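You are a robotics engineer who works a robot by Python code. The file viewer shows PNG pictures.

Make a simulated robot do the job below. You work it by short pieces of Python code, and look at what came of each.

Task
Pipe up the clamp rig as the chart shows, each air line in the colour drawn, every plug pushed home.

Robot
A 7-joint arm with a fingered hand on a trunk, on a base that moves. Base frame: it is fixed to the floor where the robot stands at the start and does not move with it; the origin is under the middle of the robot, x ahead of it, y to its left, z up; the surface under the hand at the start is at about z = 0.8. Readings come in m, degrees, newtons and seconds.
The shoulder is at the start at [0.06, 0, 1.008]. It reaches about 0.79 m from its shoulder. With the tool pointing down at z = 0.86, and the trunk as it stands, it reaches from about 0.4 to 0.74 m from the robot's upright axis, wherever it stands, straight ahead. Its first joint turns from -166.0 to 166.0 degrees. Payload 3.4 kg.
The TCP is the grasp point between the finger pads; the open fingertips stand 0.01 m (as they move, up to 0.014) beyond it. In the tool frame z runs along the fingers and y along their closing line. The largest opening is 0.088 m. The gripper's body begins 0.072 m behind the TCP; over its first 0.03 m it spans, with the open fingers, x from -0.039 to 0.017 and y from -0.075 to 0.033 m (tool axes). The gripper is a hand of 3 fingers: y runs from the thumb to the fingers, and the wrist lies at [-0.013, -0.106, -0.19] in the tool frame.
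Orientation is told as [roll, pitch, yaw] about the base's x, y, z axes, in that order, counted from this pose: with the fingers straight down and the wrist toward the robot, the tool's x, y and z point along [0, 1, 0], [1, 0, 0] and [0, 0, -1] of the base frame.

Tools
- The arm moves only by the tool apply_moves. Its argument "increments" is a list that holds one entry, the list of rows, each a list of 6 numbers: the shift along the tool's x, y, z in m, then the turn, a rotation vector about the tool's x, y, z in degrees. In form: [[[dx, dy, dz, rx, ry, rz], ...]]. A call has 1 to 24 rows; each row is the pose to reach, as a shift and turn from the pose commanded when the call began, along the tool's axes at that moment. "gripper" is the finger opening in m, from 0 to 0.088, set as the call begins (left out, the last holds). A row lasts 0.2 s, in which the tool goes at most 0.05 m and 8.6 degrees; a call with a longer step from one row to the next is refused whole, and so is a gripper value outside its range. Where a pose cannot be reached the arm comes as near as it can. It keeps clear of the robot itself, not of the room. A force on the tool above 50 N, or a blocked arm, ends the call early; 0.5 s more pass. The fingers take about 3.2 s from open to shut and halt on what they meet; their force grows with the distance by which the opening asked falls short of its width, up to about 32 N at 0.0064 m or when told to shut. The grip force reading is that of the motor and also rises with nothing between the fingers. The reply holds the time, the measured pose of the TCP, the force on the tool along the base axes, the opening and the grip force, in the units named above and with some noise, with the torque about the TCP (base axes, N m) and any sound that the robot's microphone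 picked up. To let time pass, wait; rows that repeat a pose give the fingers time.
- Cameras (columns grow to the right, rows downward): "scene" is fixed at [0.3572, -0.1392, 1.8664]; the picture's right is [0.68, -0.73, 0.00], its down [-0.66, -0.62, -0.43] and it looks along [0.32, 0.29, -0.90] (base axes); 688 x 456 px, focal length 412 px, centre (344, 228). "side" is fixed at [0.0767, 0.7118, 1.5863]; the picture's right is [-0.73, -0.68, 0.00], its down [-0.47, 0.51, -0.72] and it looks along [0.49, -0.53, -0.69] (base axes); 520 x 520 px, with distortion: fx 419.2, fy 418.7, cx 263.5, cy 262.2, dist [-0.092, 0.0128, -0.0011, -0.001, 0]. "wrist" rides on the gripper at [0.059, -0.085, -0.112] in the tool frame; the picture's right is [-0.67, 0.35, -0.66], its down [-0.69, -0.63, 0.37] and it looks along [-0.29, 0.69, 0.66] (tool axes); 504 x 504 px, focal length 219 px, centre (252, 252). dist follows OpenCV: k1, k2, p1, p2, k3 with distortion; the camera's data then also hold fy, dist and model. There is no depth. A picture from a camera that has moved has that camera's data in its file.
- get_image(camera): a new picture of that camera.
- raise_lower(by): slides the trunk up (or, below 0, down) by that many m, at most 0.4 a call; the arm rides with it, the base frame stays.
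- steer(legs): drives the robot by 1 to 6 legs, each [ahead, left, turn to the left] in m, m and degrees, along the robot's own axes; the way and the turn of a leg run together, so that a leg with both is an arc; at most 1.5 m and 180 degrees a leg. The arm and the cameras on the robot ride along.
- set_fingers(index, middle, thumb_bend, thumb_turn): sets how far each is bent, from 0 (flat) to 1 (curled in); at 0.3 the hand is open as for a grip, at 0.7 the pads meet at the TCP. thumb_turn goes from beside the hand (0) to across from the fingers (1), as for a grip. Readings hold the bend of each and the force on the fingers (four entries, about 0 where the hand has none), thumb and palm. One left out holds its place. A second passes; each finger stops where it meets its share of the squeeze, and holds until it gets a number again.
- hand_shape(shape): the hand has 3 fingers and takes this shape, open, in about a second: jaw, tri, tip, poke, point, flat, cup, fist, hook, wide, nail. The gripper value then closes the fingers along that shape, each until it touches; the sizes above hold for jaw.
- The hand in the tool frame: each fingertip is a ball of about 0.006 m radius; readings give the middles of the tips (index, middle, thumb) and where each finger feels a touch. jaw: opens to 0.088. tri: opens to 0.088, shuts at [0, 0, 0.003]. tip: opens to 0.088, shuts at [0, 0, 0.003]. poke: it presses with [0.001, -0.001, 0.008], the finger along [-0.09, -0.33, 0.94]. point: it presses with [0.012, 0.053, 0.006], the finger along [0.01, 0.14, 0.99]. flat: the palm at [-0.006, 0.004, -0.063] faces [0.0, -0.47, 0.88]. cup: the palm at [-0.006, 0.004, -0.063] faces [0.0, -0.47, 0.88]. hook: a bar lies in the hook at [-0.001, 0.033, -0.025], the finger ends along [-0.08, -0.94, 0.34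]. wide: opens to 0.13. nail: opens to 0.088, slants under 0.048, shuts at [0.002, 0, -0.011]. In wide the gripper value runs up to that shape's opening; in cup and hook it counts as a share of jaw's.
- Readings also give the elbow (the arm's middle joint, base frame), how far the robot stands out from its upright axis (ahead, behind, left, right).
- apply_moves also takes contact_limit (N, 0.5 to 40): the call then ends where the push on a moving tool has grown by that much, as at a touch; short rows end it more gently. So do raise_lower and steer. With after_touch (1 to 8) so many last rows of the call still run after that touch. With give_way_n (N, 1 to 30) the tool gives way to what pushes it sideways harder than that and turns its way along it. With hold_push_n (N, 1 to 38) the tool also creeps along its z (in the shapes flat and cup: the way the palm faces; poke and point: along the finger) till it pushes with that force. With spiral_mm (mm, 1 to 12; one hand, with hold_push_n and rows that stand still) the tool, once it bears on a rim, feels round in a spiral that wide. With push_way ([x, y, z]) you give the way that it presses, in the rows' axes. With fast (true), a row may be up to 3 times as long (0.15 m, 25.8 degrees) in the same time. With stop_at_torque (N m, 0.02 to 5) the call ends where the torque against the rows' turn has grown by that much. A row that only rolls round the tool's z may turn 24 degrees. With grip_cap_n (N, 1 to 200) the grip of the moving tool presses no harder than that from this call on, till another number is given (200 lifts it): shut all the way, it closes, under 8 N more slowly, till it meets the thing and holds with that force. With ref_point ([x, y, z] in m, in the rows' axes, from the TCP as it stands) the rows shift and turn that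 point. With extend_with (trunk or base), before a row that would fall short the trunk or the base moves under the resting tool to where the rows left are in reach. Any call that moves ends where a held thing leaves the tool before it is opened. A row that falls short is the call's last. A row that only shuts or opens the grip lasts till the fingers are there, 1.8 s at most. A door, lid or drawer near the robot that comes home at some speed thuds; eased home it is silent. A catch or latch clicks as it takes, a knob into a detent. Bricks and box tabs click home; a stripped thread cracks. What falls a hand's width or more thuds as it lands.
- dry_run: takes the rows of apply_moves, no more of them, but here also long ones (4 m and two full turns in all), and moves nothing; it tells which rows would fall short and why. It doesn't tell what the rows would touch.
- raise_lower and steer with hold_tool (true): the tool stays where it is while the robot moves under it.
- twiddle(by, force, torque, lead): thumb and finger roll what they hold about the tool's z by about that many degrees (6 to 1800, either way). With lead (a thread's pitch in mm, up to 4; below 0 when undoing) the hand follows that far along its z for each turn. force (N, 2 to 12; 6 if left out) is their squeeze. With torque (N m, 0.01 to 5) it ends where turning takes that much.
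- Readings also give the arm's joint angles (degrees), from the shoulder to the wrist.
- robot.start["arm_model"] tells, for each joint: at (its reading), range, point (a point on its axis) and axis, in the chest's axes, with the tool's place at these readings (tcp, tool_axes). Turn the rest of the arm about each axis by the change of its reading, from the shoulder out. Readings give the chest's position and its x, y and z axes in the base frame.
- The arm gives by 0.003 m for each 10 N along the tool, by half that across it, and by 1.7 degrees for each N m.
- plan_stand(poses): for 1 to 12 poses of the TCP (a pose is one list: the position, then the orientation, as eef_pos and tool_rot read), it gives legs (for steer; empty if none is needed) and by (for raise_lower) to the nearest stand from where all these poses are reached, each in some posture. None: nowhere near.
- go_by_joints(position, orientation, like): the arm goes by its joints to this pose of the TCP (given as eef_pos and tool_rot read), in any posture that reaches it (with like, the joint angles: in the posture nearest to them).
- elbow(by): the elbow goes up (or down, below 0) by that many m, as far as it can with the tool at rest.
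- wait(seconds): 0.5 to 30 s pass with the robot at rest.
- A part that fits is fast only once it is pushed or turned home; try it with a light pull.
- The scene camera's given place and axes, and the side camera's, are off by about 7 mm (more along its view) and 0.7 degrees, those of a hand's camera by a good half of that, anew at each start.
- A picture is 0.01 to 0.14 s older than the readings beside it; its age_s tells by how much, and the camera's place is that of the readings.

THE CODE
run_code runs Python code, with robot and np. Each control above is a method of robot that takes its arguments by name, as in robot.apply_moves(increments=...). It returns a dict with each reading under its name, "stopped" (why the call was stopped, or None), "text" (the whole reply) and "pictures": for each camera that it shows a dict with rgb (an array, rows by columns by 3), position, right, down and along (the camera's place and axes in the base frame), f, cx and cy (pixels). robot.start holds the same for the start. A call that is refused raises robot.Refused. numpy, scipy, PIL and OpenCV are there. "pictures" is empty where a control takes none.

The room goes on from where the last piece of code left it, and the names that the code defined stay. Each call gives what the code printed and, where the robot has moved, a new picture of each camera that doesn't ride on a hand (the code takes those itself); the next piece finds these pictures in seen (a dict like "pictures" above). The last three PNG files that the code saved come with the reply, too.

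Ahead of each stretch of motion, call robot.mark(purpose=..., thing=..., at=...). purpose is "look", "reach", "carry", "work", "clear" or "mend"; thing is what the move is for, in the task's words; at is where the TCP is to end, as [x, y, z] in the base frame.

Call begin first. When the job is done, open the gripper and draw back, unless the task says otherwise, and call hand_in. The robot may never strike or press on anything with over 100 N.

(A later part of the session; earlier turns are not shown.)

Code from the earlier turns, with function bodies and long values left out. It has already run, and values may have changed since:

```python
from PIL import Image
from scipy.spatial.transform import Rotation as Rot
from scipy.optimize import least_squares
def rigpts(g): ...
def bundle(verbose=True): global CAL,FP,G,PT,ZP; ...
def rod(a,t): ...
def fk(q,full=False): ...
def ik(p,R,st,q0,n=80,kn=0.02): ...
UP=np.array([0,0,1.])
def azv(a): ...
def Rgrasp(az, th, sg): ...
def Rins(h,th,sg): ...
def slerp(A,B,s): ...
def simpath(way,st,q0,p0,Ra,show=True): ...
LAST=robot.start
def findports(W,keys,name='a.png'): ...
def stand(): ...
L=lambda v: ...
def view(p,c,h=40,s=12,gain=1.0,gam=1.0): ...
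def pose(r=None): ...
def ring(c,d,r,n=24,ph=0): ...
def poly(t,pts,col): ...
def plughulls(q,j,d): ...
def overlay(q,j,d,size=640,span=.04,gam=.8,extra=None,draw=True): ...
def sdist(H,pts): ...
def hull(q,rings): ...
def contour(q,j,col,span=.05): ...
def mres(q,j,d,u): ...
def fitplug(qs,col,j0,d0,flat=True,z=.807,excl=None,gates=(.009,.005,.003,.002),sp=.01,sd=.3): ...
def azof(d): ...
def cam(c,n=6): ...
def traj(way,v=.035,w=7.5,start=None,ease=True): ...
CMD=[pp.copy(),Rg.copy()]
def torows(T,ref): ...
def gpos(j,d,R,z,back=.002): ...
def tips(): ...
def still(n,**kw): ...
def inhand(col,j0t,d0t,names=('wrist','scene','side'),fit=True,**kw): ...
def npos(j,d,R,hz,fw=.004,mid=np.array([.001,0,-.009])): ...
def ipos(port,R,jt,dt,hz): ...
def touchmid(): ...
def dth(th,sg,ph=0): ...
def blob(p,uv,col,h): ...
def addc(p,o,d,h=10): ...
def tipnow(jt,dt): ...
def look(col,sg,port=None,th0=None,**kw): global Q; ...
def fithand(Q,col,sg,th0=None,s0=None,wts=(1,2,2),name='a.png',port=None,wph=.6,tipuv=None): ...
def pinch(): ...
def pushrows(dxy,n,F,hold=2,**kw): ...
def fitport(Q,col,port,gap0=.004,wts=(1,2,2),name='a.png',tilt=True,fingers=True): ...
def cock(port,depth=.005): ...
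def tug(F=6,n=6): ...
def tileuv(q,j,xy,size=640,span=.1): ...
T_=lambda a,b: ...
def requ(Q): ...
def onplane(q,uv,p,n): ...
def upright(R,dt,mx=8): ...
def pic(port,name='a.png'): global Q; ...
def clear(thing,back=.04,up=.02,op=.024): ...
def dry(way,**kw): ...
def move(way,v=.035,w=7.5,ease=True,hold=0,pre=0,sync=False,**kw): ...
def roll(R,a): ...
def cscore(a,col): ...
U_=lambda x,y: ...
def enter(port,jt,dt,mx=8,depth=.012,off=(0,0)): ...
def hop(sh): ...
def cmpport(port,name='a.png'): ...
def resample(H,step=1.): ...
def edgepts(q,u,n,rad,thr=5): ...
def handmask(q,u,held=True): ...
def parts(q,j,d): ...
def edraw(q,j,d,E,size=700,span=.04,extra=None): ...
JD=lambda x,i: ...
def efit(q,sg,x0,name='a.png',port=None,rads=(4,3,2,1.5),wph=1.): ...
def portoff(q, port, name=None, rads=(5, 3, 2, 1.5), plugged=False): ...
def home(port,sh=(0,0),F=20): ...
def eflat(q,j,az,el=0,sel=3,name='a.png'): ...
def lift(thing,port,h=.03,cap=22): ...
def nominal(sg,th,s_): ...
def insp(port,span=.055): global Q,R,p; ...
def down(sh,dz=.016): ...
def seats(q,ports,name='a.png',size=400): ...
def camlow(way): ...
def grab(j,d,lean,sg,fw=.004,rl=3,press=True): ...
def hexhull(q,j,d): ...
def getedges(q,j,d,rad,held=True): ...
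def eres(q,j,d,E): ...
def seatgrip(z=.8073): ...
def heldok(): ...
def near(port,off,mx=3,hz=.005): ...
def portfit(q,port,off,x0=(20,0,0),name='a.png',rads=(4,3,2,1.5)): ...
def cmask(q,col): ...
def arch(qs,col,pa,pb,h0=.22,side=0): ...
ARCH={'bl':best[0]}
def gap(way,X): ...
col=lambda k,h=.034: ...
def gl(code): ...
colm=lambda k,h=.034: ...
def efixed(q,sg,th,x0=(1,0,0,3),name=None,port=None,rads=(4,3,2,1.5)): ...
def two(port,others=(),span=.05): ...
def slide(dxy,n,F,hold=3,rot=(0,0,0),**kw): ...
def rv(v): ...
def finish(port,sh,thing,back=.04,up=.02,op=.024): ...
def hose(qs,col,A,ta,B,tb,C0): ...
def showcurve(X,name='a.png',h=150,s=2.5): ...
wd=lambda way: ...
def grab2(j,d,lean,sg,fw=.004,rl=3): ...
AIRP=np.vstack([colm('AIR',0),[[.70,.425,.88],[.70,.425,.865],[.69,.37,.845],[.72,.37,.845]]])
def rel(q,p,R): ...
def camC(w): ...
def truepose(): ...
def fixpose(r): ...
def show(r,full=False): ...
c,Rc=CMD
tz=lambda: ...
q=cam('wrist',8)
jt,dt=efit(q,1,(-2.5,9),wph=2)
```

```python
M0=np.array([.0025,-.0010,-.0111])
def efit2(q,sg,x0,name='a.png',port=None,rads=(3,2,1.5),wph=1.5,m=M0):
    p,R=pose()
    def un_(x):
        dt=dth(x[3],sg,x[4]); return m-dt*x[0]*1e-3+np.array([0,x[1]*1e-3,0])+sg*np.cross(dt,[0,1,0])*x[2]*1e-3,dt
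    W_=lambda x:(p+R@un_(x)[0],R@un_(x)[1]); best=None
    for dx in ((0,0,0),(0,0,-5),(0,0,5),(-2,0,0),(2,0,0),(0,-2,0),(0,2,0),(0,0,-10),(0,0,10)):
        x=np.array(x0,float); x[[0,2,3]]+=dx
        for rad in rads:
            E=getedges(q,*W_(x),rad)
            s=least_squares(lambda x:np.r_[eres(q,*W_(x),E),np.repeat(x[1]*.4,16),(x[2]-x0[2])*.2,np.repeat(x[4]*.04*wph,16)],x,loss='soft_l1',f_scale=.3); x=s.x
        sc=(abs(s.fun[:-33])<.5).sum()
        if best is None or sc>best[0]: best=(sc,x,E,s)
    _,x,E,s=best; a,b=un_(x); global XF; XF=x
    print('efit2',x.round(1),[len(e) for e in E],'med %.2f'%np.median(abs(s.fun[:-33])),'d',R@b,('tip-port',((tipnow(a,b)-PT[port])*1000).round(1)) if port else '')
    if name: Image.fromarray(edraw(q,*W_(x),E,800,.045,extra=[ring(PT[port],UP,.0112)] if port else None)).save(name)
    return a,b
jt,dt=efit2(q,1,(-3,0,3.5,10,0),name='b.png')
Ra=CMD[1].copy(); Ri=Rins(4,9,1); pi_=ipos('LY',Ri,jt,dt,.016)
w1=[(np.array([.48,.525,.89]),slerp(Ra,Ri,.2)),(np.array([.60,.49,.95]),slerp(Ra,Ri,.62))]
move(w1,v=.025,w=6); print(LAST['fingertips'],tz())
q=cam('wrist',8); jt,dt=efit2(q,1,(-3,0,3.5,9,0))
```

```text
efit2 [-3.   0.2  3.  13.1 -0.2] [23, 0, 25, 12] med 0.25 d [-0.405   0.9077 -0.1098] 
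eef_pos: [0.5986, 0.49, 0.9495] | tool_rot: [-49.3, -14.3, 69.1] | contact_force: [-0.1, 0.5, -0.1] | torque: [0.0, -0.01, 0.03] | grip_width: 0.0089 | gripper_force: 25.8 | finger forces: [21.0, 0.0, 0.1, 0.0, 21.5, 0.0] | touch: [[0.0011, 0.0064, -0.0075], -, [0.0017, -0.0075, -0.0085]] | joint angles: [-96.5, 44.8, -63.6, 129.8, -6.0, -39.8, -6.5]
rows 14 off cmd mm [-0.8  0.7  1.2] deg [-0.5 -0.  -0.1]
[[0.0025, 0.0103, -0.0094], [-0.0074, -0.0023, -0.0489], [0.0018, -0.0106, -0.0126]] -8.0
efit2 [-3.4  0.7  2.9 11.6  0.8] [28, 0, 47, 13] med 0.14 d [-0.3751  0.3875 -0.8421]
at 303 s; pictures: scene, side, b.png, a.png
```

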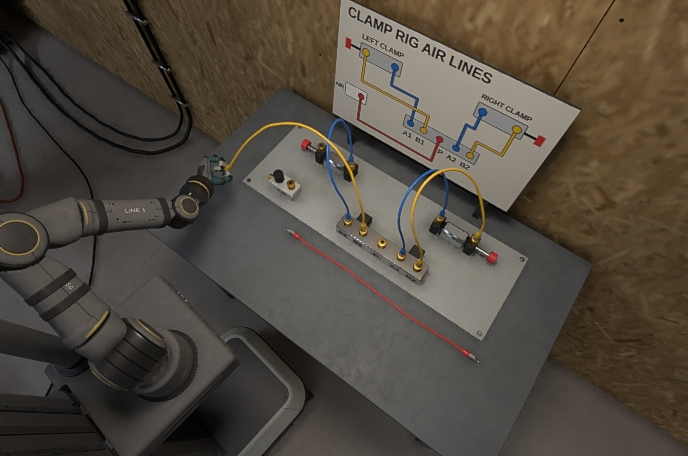

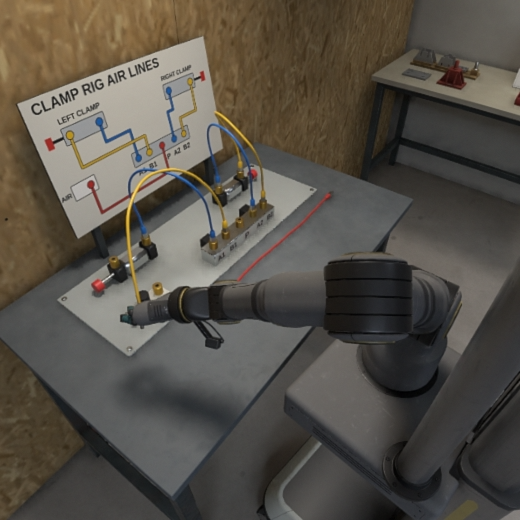

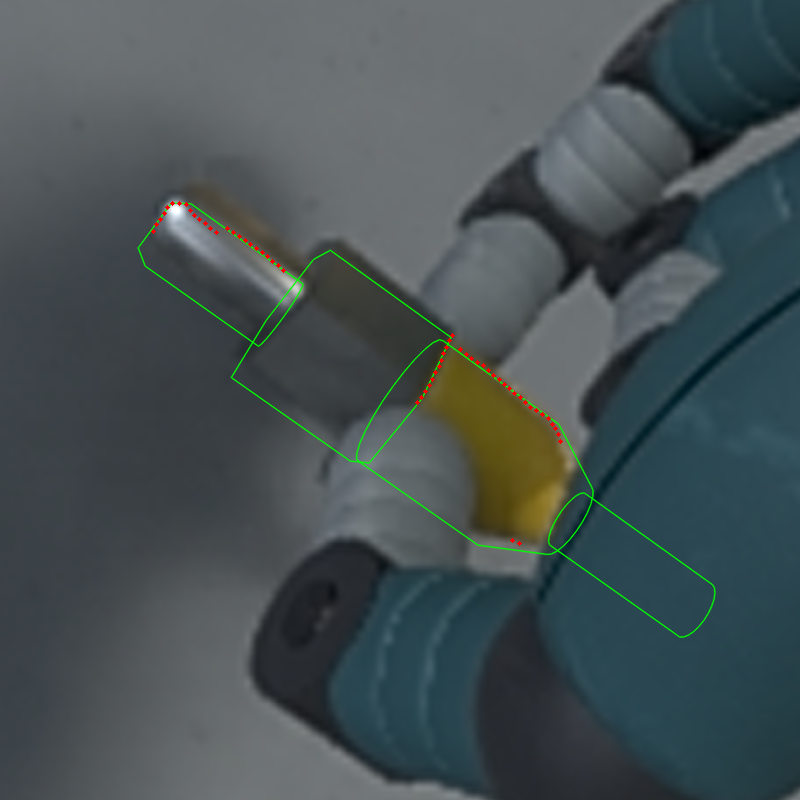

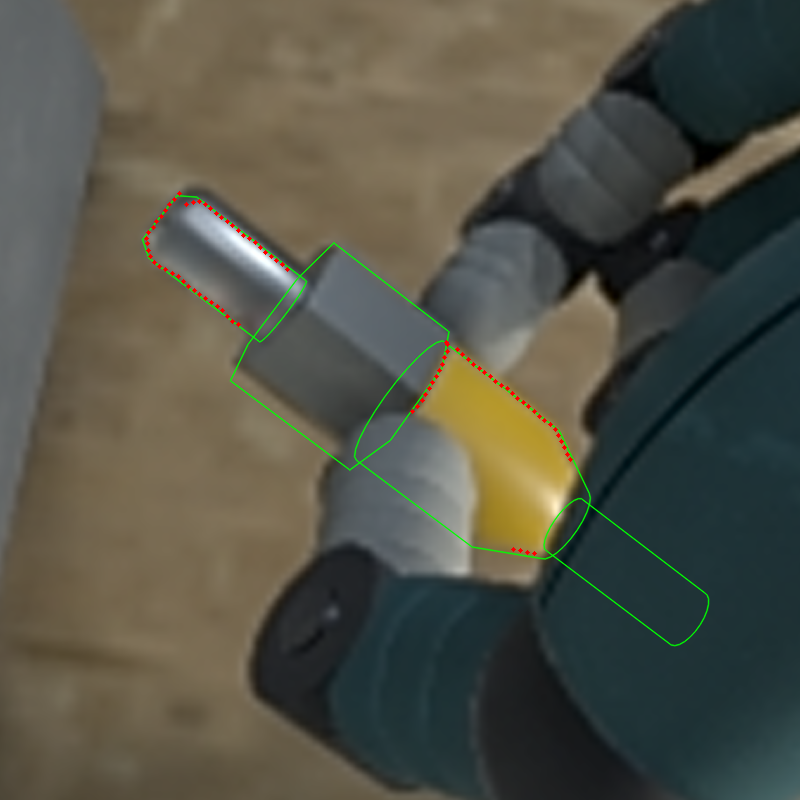

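```python
Ri=Rins(4,10.3,1); jt,dt=M0+np.array([.0034,0,.003]),dth(10.3,1,0); jt=M0+dt*.0034+np.cross(dt,[0,1,0])*.0025; pi_=ipos('LY',Ri,jt,dt,.014)
way=[(np.array([.76,.445,.98]),slerp(Ra,Ri,.93)),(pi_+[-.014,.003,.028],Ri),(pi_,Ri)]
g1,g2=gap(way,ARCH['bl']),gap(way,AIRP); print(g1,g2)
if min(g1.min(),g2.min())>25:
    move(way,v=.025,w=6); print(LAST['fingertips'],tz(),LAST['elbow'])
    Q=[cam(c,10) for c in ('wrist','scene','side')]; jt,dt=efit2(Q[0],1,(-3.4,0,2.7,10,0),name='b.png',port='LY'); off=portoff(Q[0],'LY',name='c.png'); two('LY')
```

```text
[270. 254. 228. 196. 160. 126.  93.  65.  46.  45.  46.] [130. 121. 108.  98.  92.  88.  68.  57.  57.  47.  42.]
eef_pos: [0.8627, 0.4145, 0.9201] | tool_rot: [-79.7, 0.1, 94.1] | contact_force: [0.1, 0.4, -0.2] | torque: [-0.02, -0.01, -0.01] | grip_width: 0.0087 | gripper_force: 26.8 | finger forces: [21.7, 0.0, 0.0, 0.0, 22.5, 0.1] | touch: [[0.0013, 0.0066, -0.0077], -, [0.0004, -0.0068, -0.0095]] | joint angles: [-37.6, 85.8, -59.6, 63.0, -14.6, -61.0, -17.4]
rows 15 off cmd mm [1.7 1.6 1.1] deg [-0.2  0.1 -0. ]
[[0.0015, 0.0101, -0.0098], [-0.0074, -0.0023, -0.0489], [0.0018, -0.0106, -0.0126]] -8.6 [0.4033, 0.3638, 1.0854]
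efit2 [-3.1  0.4  3.5 10.8  1.9] [28, 0, 41, 11] med 0.12 d [ 0.0047  0.03   -0.9995] ('tip-port', array([ 2.8,  3. , 15.5]))
LY seen shifted by mm [ 0.7 -0.9 -0.3] lateral -1.1 along [-0.65  0.76  0.  ] up -0.3 132 med 0.13
at 307 s; pictures: scene, side, b.png, c.png, a.png
```

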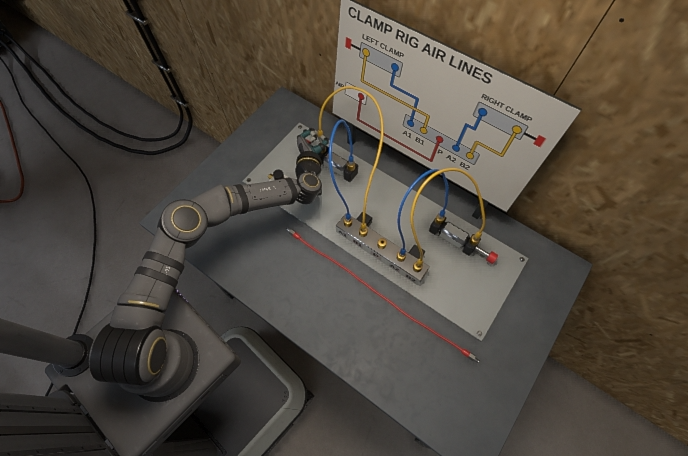

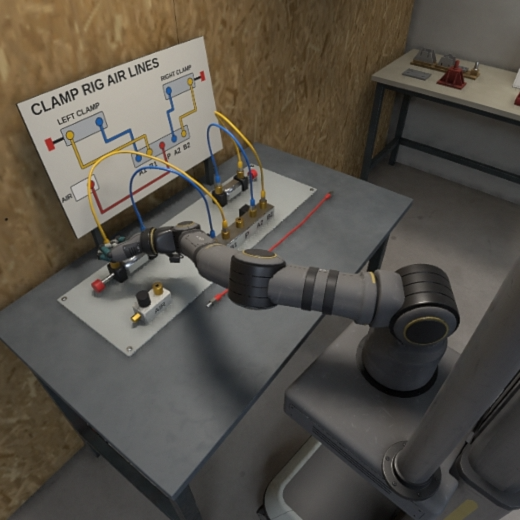

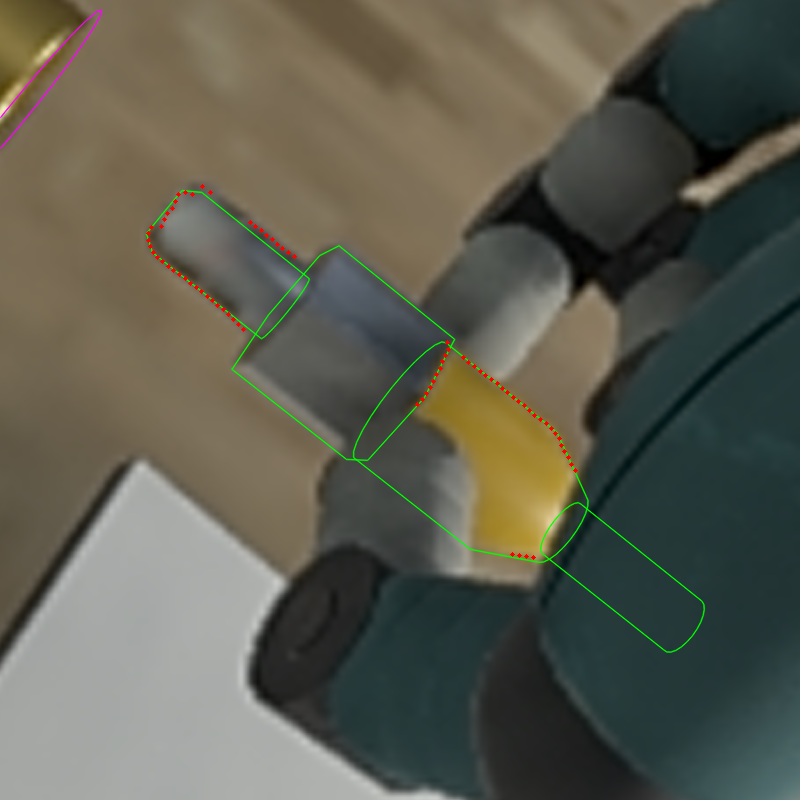

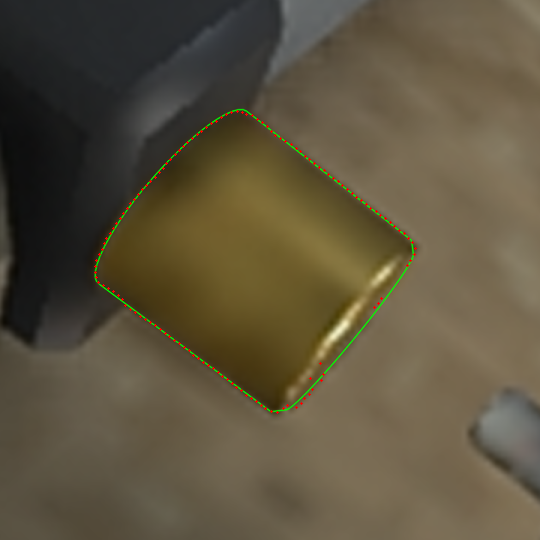

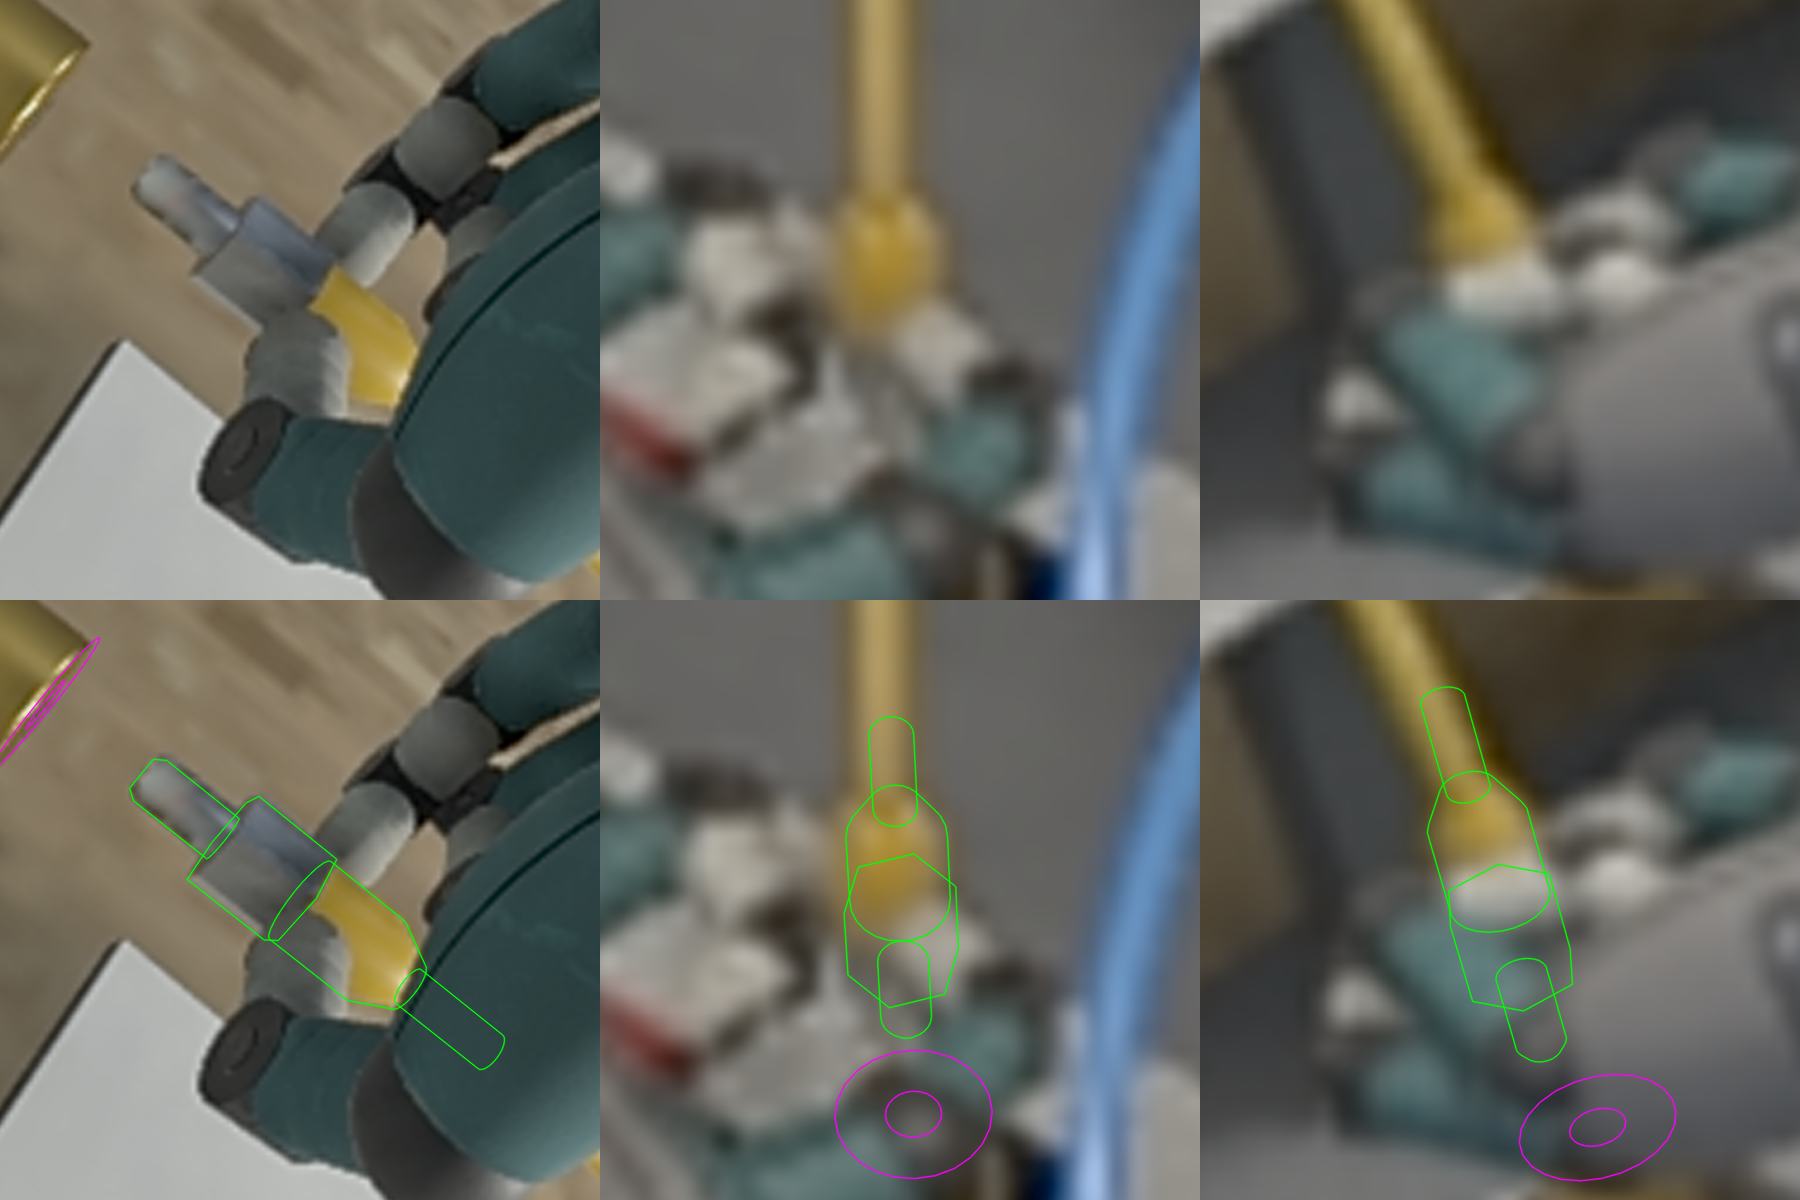

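```python
def near(port,off,mx=3,hz=.004,ef=.9):
    p,R=pose(); e=p-CMD[0]; Rn=upright(R,dt,mx); Rc=Rn@R.T@CMD[1]; t=ipos(port,Rn,jt,dt,hz)+np.array(off)*1e-3-e*ef
    hi=(tipnow(jt,dt)-PT[port])[2]>hz+.014
    move(([(t+UP*.008,Rc)] if hi else [])+[(t,Rc)],v=.003,w=2,contact_limit=5); print(LAST['fingertips'])
robot.mark(purpose='work',thing='yellow plug into the left clamp, outer port',at=L(ipos('LY',pose()[1],jt,dt,-.014)))
near('LY',(.8,-1.0,-.3),mx=.8)
Q=[cam(c,10) for c in ('wrist','scene','side')]; jt,dt=efit2(Q[0],1,(-3.2,0,3.2,10,0),name='b.png',port='LY'); off=portoff(Q[0],'LY'); two('LY')
```

```text
eef_pos: [0.8598, 0.4102, 0.9079] | tool_rot: [-79.6, 0.9, 94.1] | contact_force: [-1.1, -0.2, 0.1] | torque: [0.0, -0.03, 0.01] | grip_width: 0.0087 | gripper_force: 26.1 | finger forces: [21.7, 0.1, 0.0, 0.0, 22.4, 0.0] | touch: [[0.0009, 0.0065, -0.0082], -, [0.0003, -0.0072, -0.0096]] | joint angles: [-37.2, 86.9, -59.2, 62.7, -14.2, -61.1, -18.7]
rows 7 off cmd mm [0.5 0.8 0.5] deg [-0.2  0.   0. ]
[[0.0015, 0.0101, -0.0098], [-0.0074, -0.0023, -0.0489], [0.0018, -0.0106, -0.0126]]
efit2 [-3.5  0.4  2.8 10.9  2.1] [28, 0, 48, 13] med 0.17 d [ 0.0051  0.0204 -0.9998] ('tip-port', array([-0.9, -1.5,  2.8]))
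LY seen shifted by mm [ 0.6 -0.7 -1.1] lateral -0.9 along [-0.66  0.75  0.  ] up -1.1 140 med 0.25
at 309 s; pictures: scene, side, b.png, a.png
```

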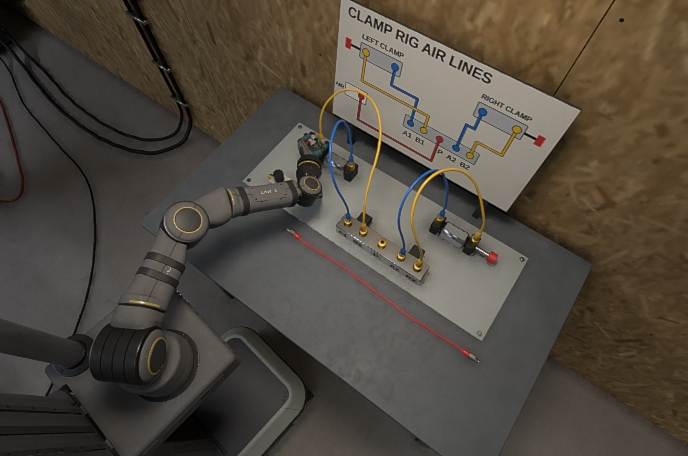

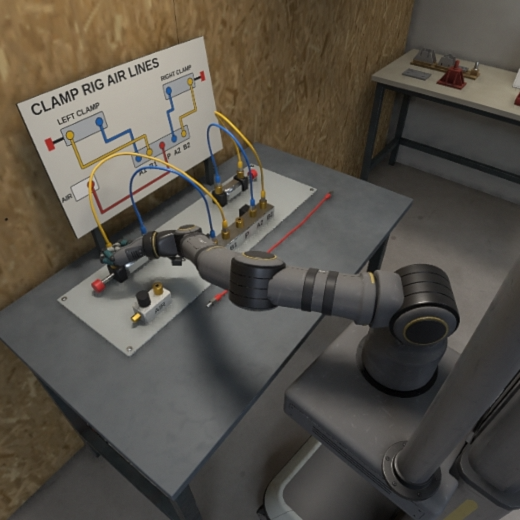

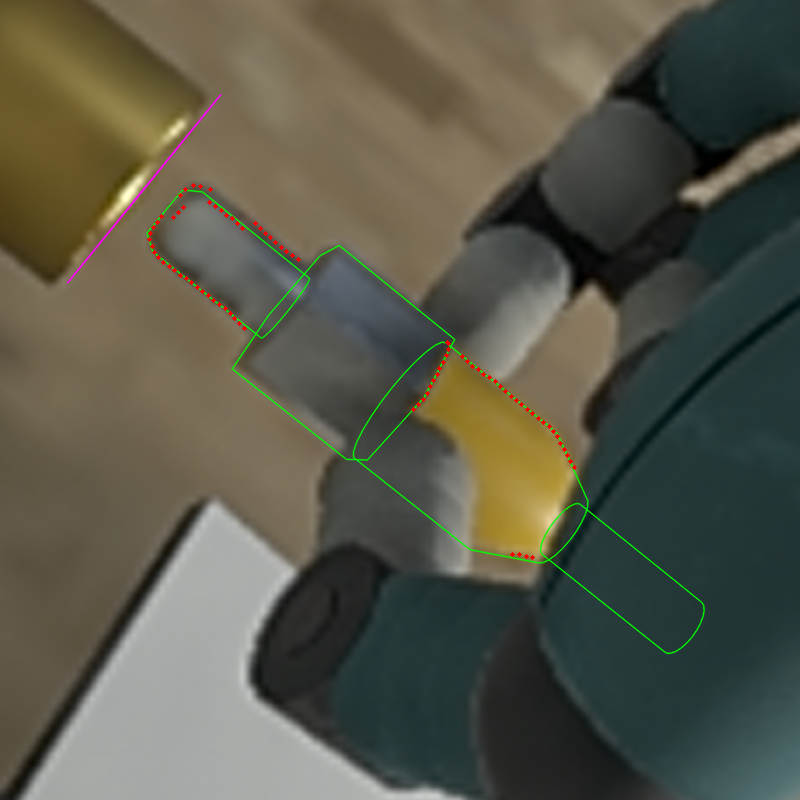

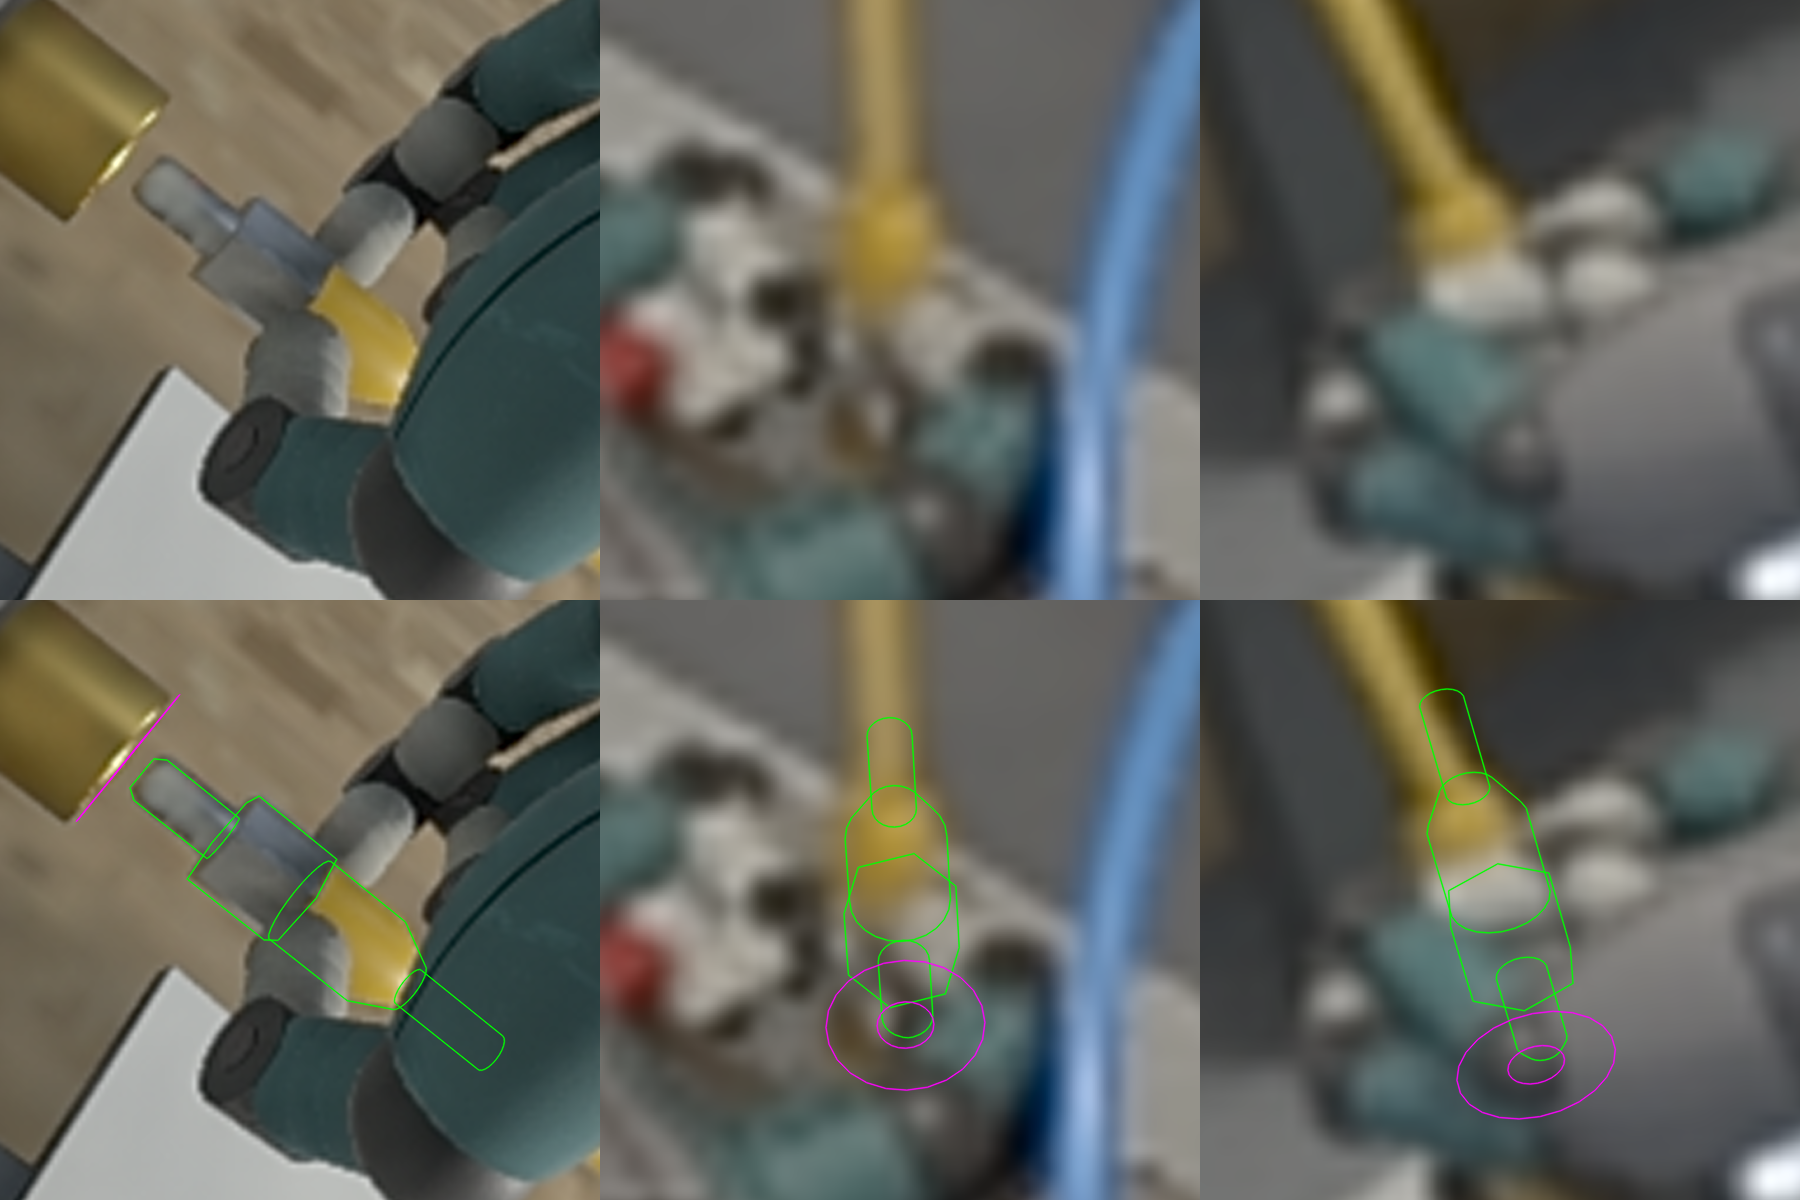

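```python
c,Rc=CMD; sh=np.array([.45,-.4,0])*1e-3
move([(c+sh-UP*.0018,Rc),(c+sh-UP*.015,Rc)],v=.0018,ease=False,contact_limit=4.5)
Q=[cam(c,8) for c in ('wrist','scene','side')]; jt,dt=efit2(Q[0],1,(-3.2,0,3.2,10,0),name='b.png',port='LY'); off=portoff(Q[0],'LY',plugged=True); cock('LY')
```

```text
eef_pos: [0.8606, 0.4092, 0.9041] | tool_rot: [-79.6, 0.9, 94.1] | contact_force: [-0.3, 0.7, 2.3] | torque: [-0.02, 0.01, 0.03] | grip_width: 0.0088 | gripper_force: 26.2 | finger forces: [23.0, 0.0, 0.0, 0.1, 22.8, 0.0] | touch: [[0.0007, 0.0072, -0.0074], -, [0.0018, -0.0064, -0.0092]] | joint angles: [-36.9, 87.4, -58.9, 62.3, -14.0, -61.1, -19.1] | stopped in row 5: the force on the tool changed by as much as was asked; the commanded pose now lies on the ro
rows 9 off cmd mm [0. 0. 0.] deg [0. 0. 0.]
efit2 [-3.7  0.2  2.3  8.3 -0.4] [28, 0, 47, 13] med 0.28 d [-0.0369 -0.0282 -0.9989] ('tip-port', array([-2. , -2.6, -1.1]))
LY seen shifted by mm [ 0.2 -0.2 -0.7] lateral -0.3 along [-0.66  0.75  0.  ] up -0.7 109 med 0.12
socket moment [-0.046 -0.02   0.036] move top toward [-0.02   0.046  0.   ]
at 311 s; pictures: scene, side, b.png
```

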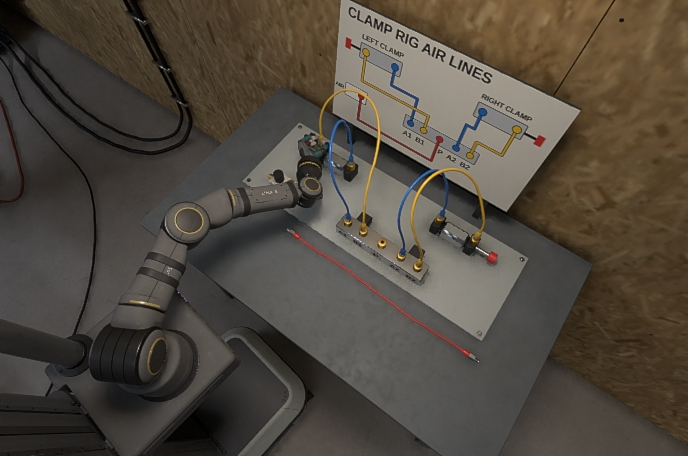

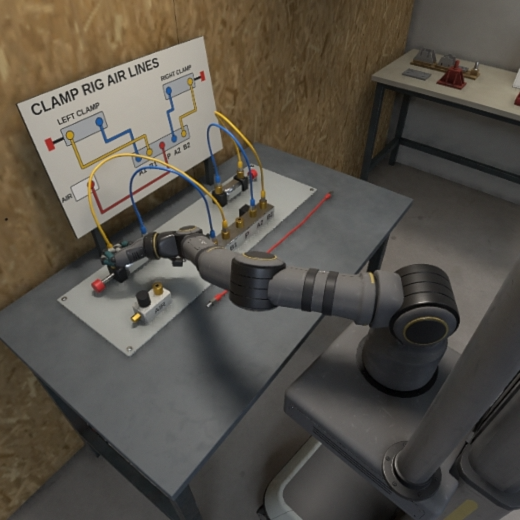

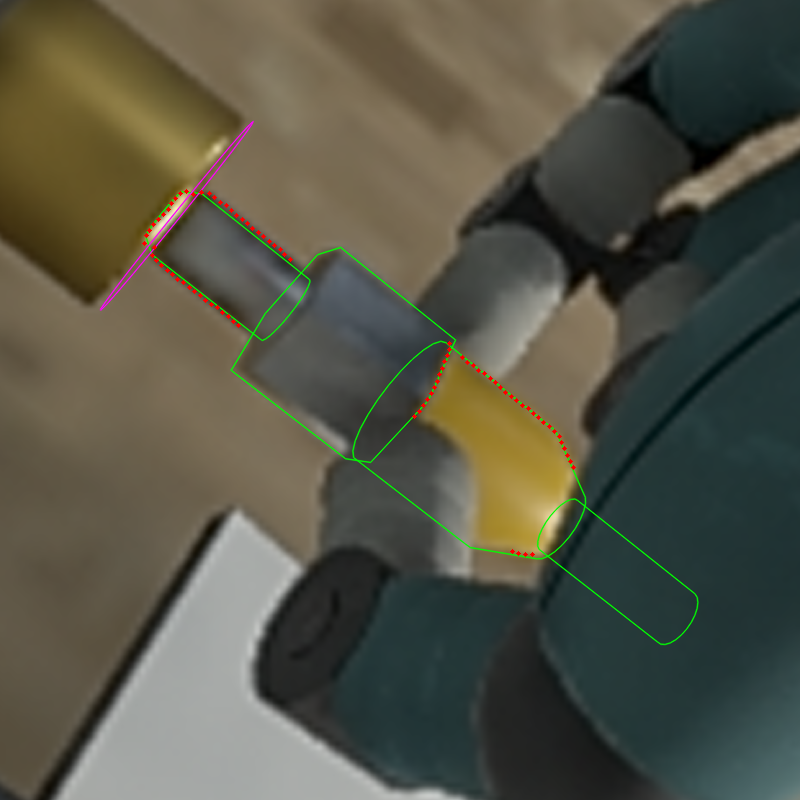

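```python
p,R=pose(); rot_=np.degrees(Rot.from_matrix(R.T@upright(R,dt,2.5)).as_rotvec()); print(rot_)
slide((1.2,1.1),5,1.8,hold=3,rot=rot_)
print('tip-port',((tipnow(jt,dt)-PT['LY'])*1000).round(1),LAST['fingertips'])
Q=[cam(c,8) for c in ('wrist','scene','side')]; jt,dt=efit2(Q[0],1,(-3.2,0,3.2,9,0),name='b.png',port='LY'); off=portoff(Q[0],'LY',plugged=True); two('LY')
```

```text
[-0.2116 -2.0902  1.355 ]
eef_pos: [0.8609, 0.4095, 0.901] | tool_rot: [-81.8, -0.1, 94.1] | contact_force: [0.0, 0.3, -0.1] | mean force: [-0.12, -0.15, -0.3] | torque: [0.01, 0.02, -0.01] | grip_width: 0.0088 | gripper_force: 26.1 | finger forces: [23.2, 0.1, 0.1, 0.0, 22.7, 0.1] | touch: [[0.0006, 0.0061, -0.0082], -, [0.0022, -0.0066, -0.0098]] | joint angles: [-36.3, 88.3, -57.8, 61.4, -10.9, -61.9, -22.2]
tip-port [ 0.4 -2.  -2.9] [[0.0034, 0.0104, -0.0098], [-0.0074, -0.0023, -0.0489], [0.0018, -0.0106, -0.0126]]
efit2 [-4.4 -0.2  1.8  6.8 -0.8] [28, 0, 34, 13] med 0.29 d [-0.023  -0.0121 -0.9997] ('tip-port', array([-0.9, -2.7, -3.7]))
LY seen shifted by mm [ 1.  -1.1 -0.6] lateral -1.5 along [-0.66  0.75  0.  ] up -0.6 111 med 0.23
at 314 s; pictures: scene, side, b.png, a.png
```

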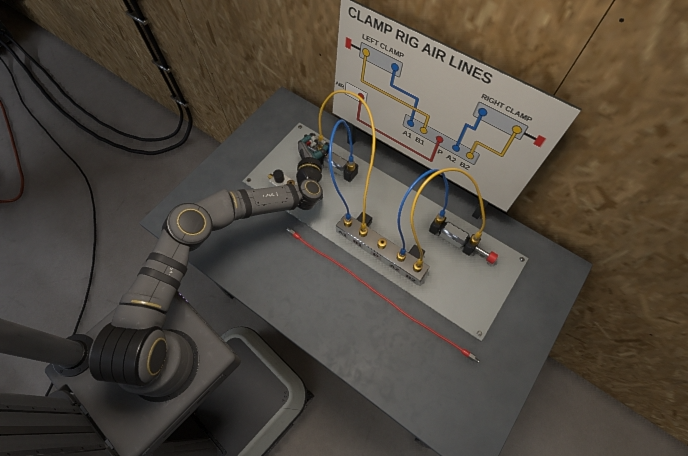

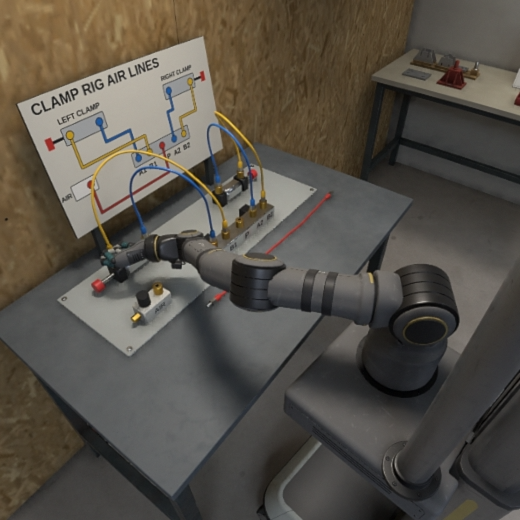

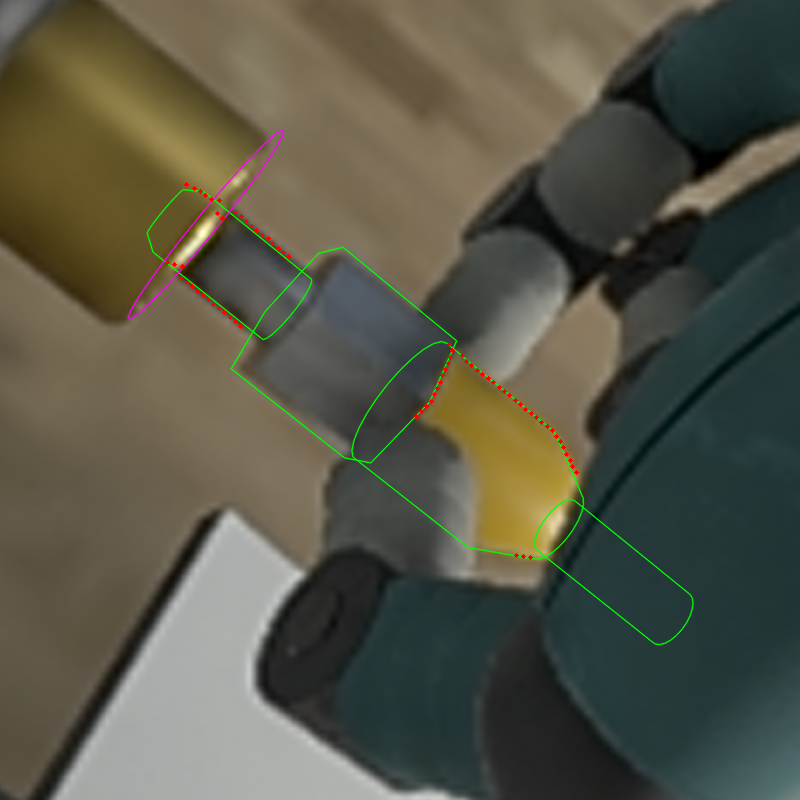

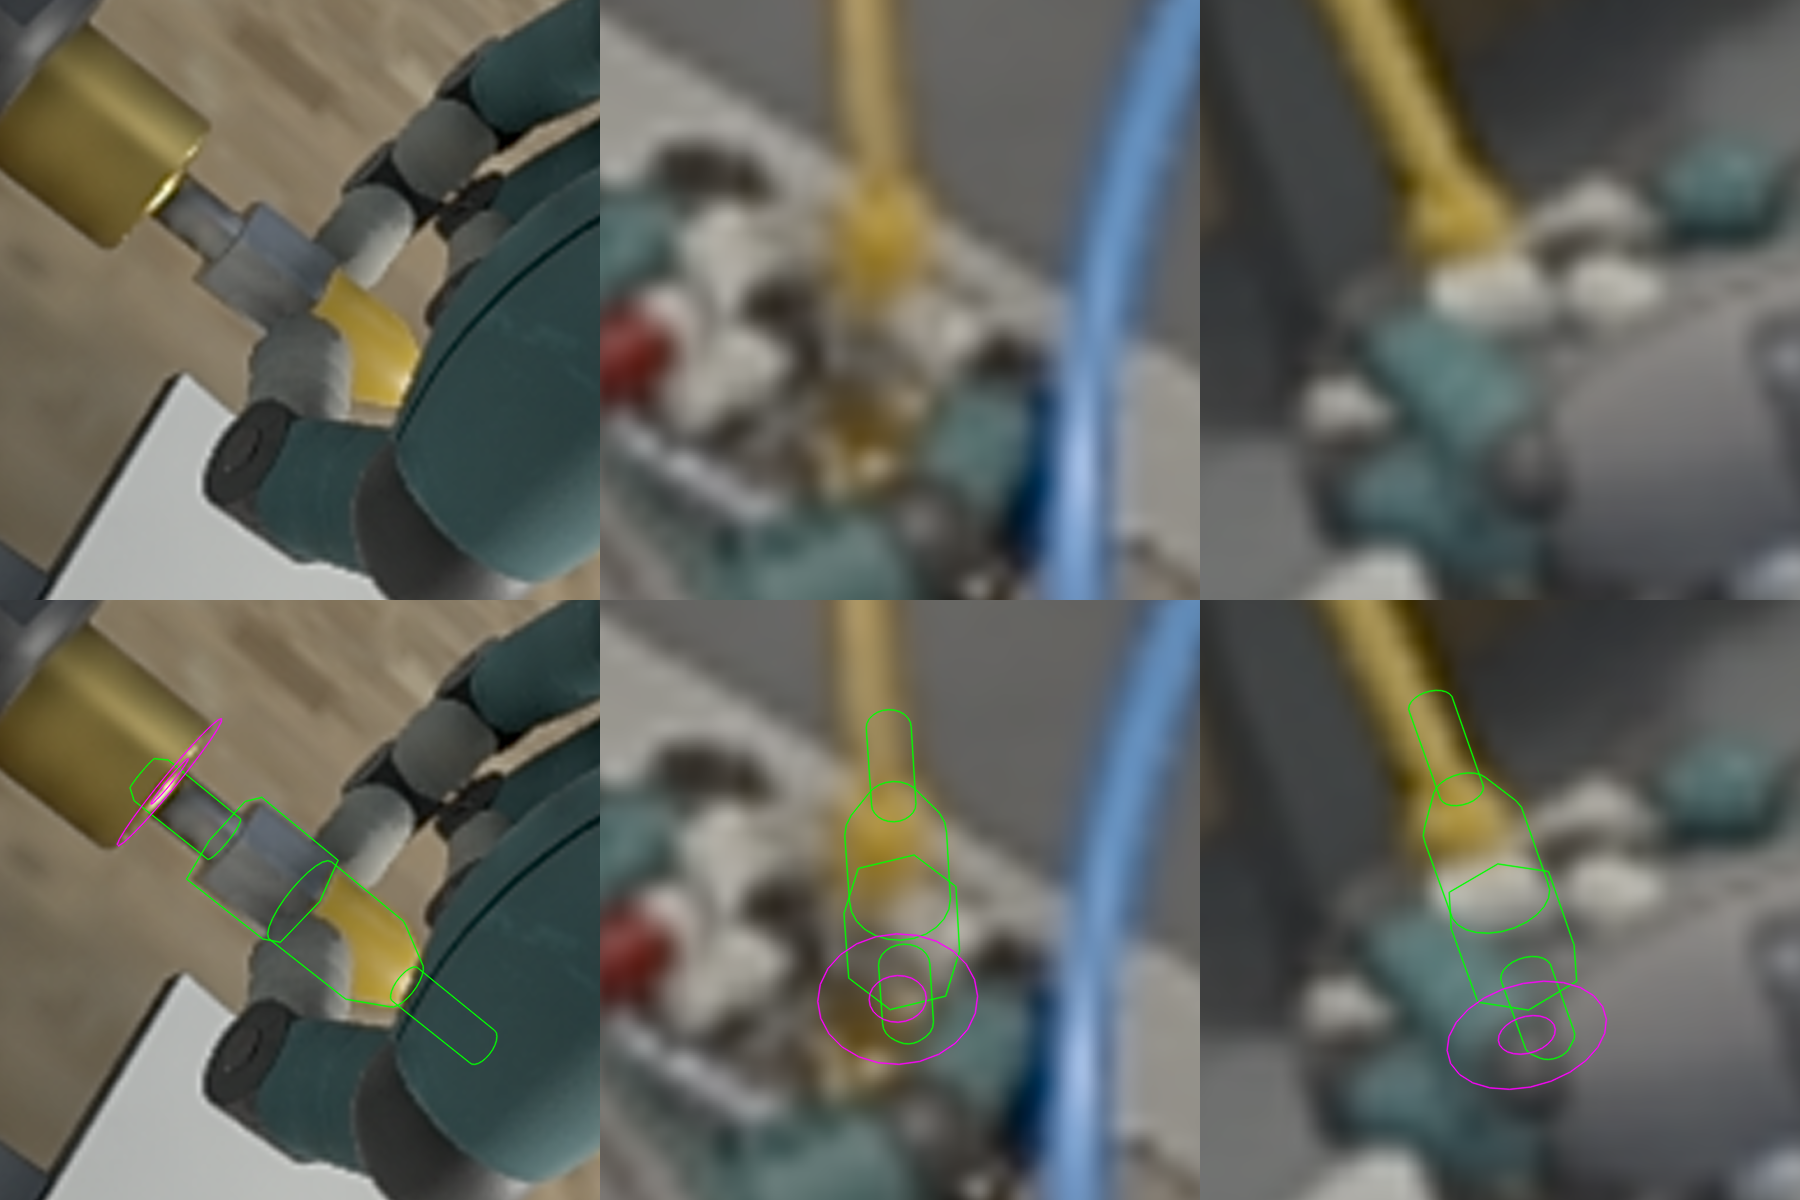

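```python
def finish(port,sh,thing,back=.04,up=.02,op=.024,n=3,hold=7):
    r=pushrows(np.array(sh)*1e-3,n,22,hold=hold,grip_cap_n=200); ok='snap' in r['text']; print('pinch-port',((pinch()-PT[port])*1000).round(1),LAST['fingertips']); cock(port)
    if ok:
        r=tug(5,6); ok=r['contact_force'][2]<-2.5
        if ok: clear(thing,back,up,op)
    return ok
ok=finish('LY',(0,-2.3),'yellow plug in the left clamp, outer port',back=.03,up=.025,n=5,hold=6); print(ok)
Q=[cam(c,8) for c in ('wrist','scene','side')]
Image.fromarray(np.hstack([overlay(q,PT['LY']+UP*.014,-UP,600,span=.04,gam=.7,draw=False) for q in Q])).save('b.png')
```

```text
eef_pos: [0.8601, 0.41, 0.8881] | tool_rot: [-82.2, -0.6, 94.4] | contact_force: [0.9, 2.7, 19.8] | mean force: [-0.66, 2.81, 15.29] | torque: [0.11, 0.19, 0.01] | grip_width: 0.0079 | gripper_force: 32.6 | finger forces: [33.4, 0.0, 0.1, 0.0, 29.5, 0.0] | touch: [[0.0003, 0.0072, -0.0074], -, [-0.0012, -0.0067, -0.0087]] | joint angles: [-34.5, 90.7, -56.6, 58.1, -9.4, -61.7, -23.9] | heard: snap
pinch-port [-2.6 -0.8 16.1] [[0.0008, 0.0108, -0.0104], [-0.0074, -0.0023, -0.0489], [0.0005, -0.0106, -0.0122]]
socket moment [0.054 0.04  0.034] move top toward [ 0.04  -0.054  0.   ]
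eef_pos: [0.8598, 0.4095, 0.8923] | tool_rot: [-81.7, -0.1, 94.1] | contact_force: [-1.2, 1.9, -5.8] | mean force: [-1.33, 2.97, -1.06] | torque: [-0.03, -0.05, -0.02] | grip_width: 0.0069 | gripper_force: 32.1 | finger forces: [32.3, 0.1, 0.1, 0.0, 27.9, 0.0] | touch: [[0.0022, 0.0066, -0.0077], -, [0.0021, -0.007, -0.0083]] | joint angles: [-35.4, 89.4, -56.8, 60.2, -10.6, -61.8, -23.3]
pinch rose mm 1.22119109759955
eef_pos: [0.8321, 0.4054, 0.9179] | tool_rot: [-81.8, -0.2, 94.1] | contact_force: [0.9, -0.4, -0.1] | torque: [-0.03, 0.01, -0.03] | grip_width: 0.0247 | gripper_force: 0.1 | finger forces: [0.0, 0.1, 0.1, 0.0, 0.0, 0.0] | joint angles: [-42.6, 82.6, -57.6, 76.0, -11.9, -68.0, -23.6]
rows 5 off cmd mm [-0.2 -1.   2. ] deg [ 0.1 -0.1 -0. ]
True
at 322 s; pictures: scene, side, b.png
```

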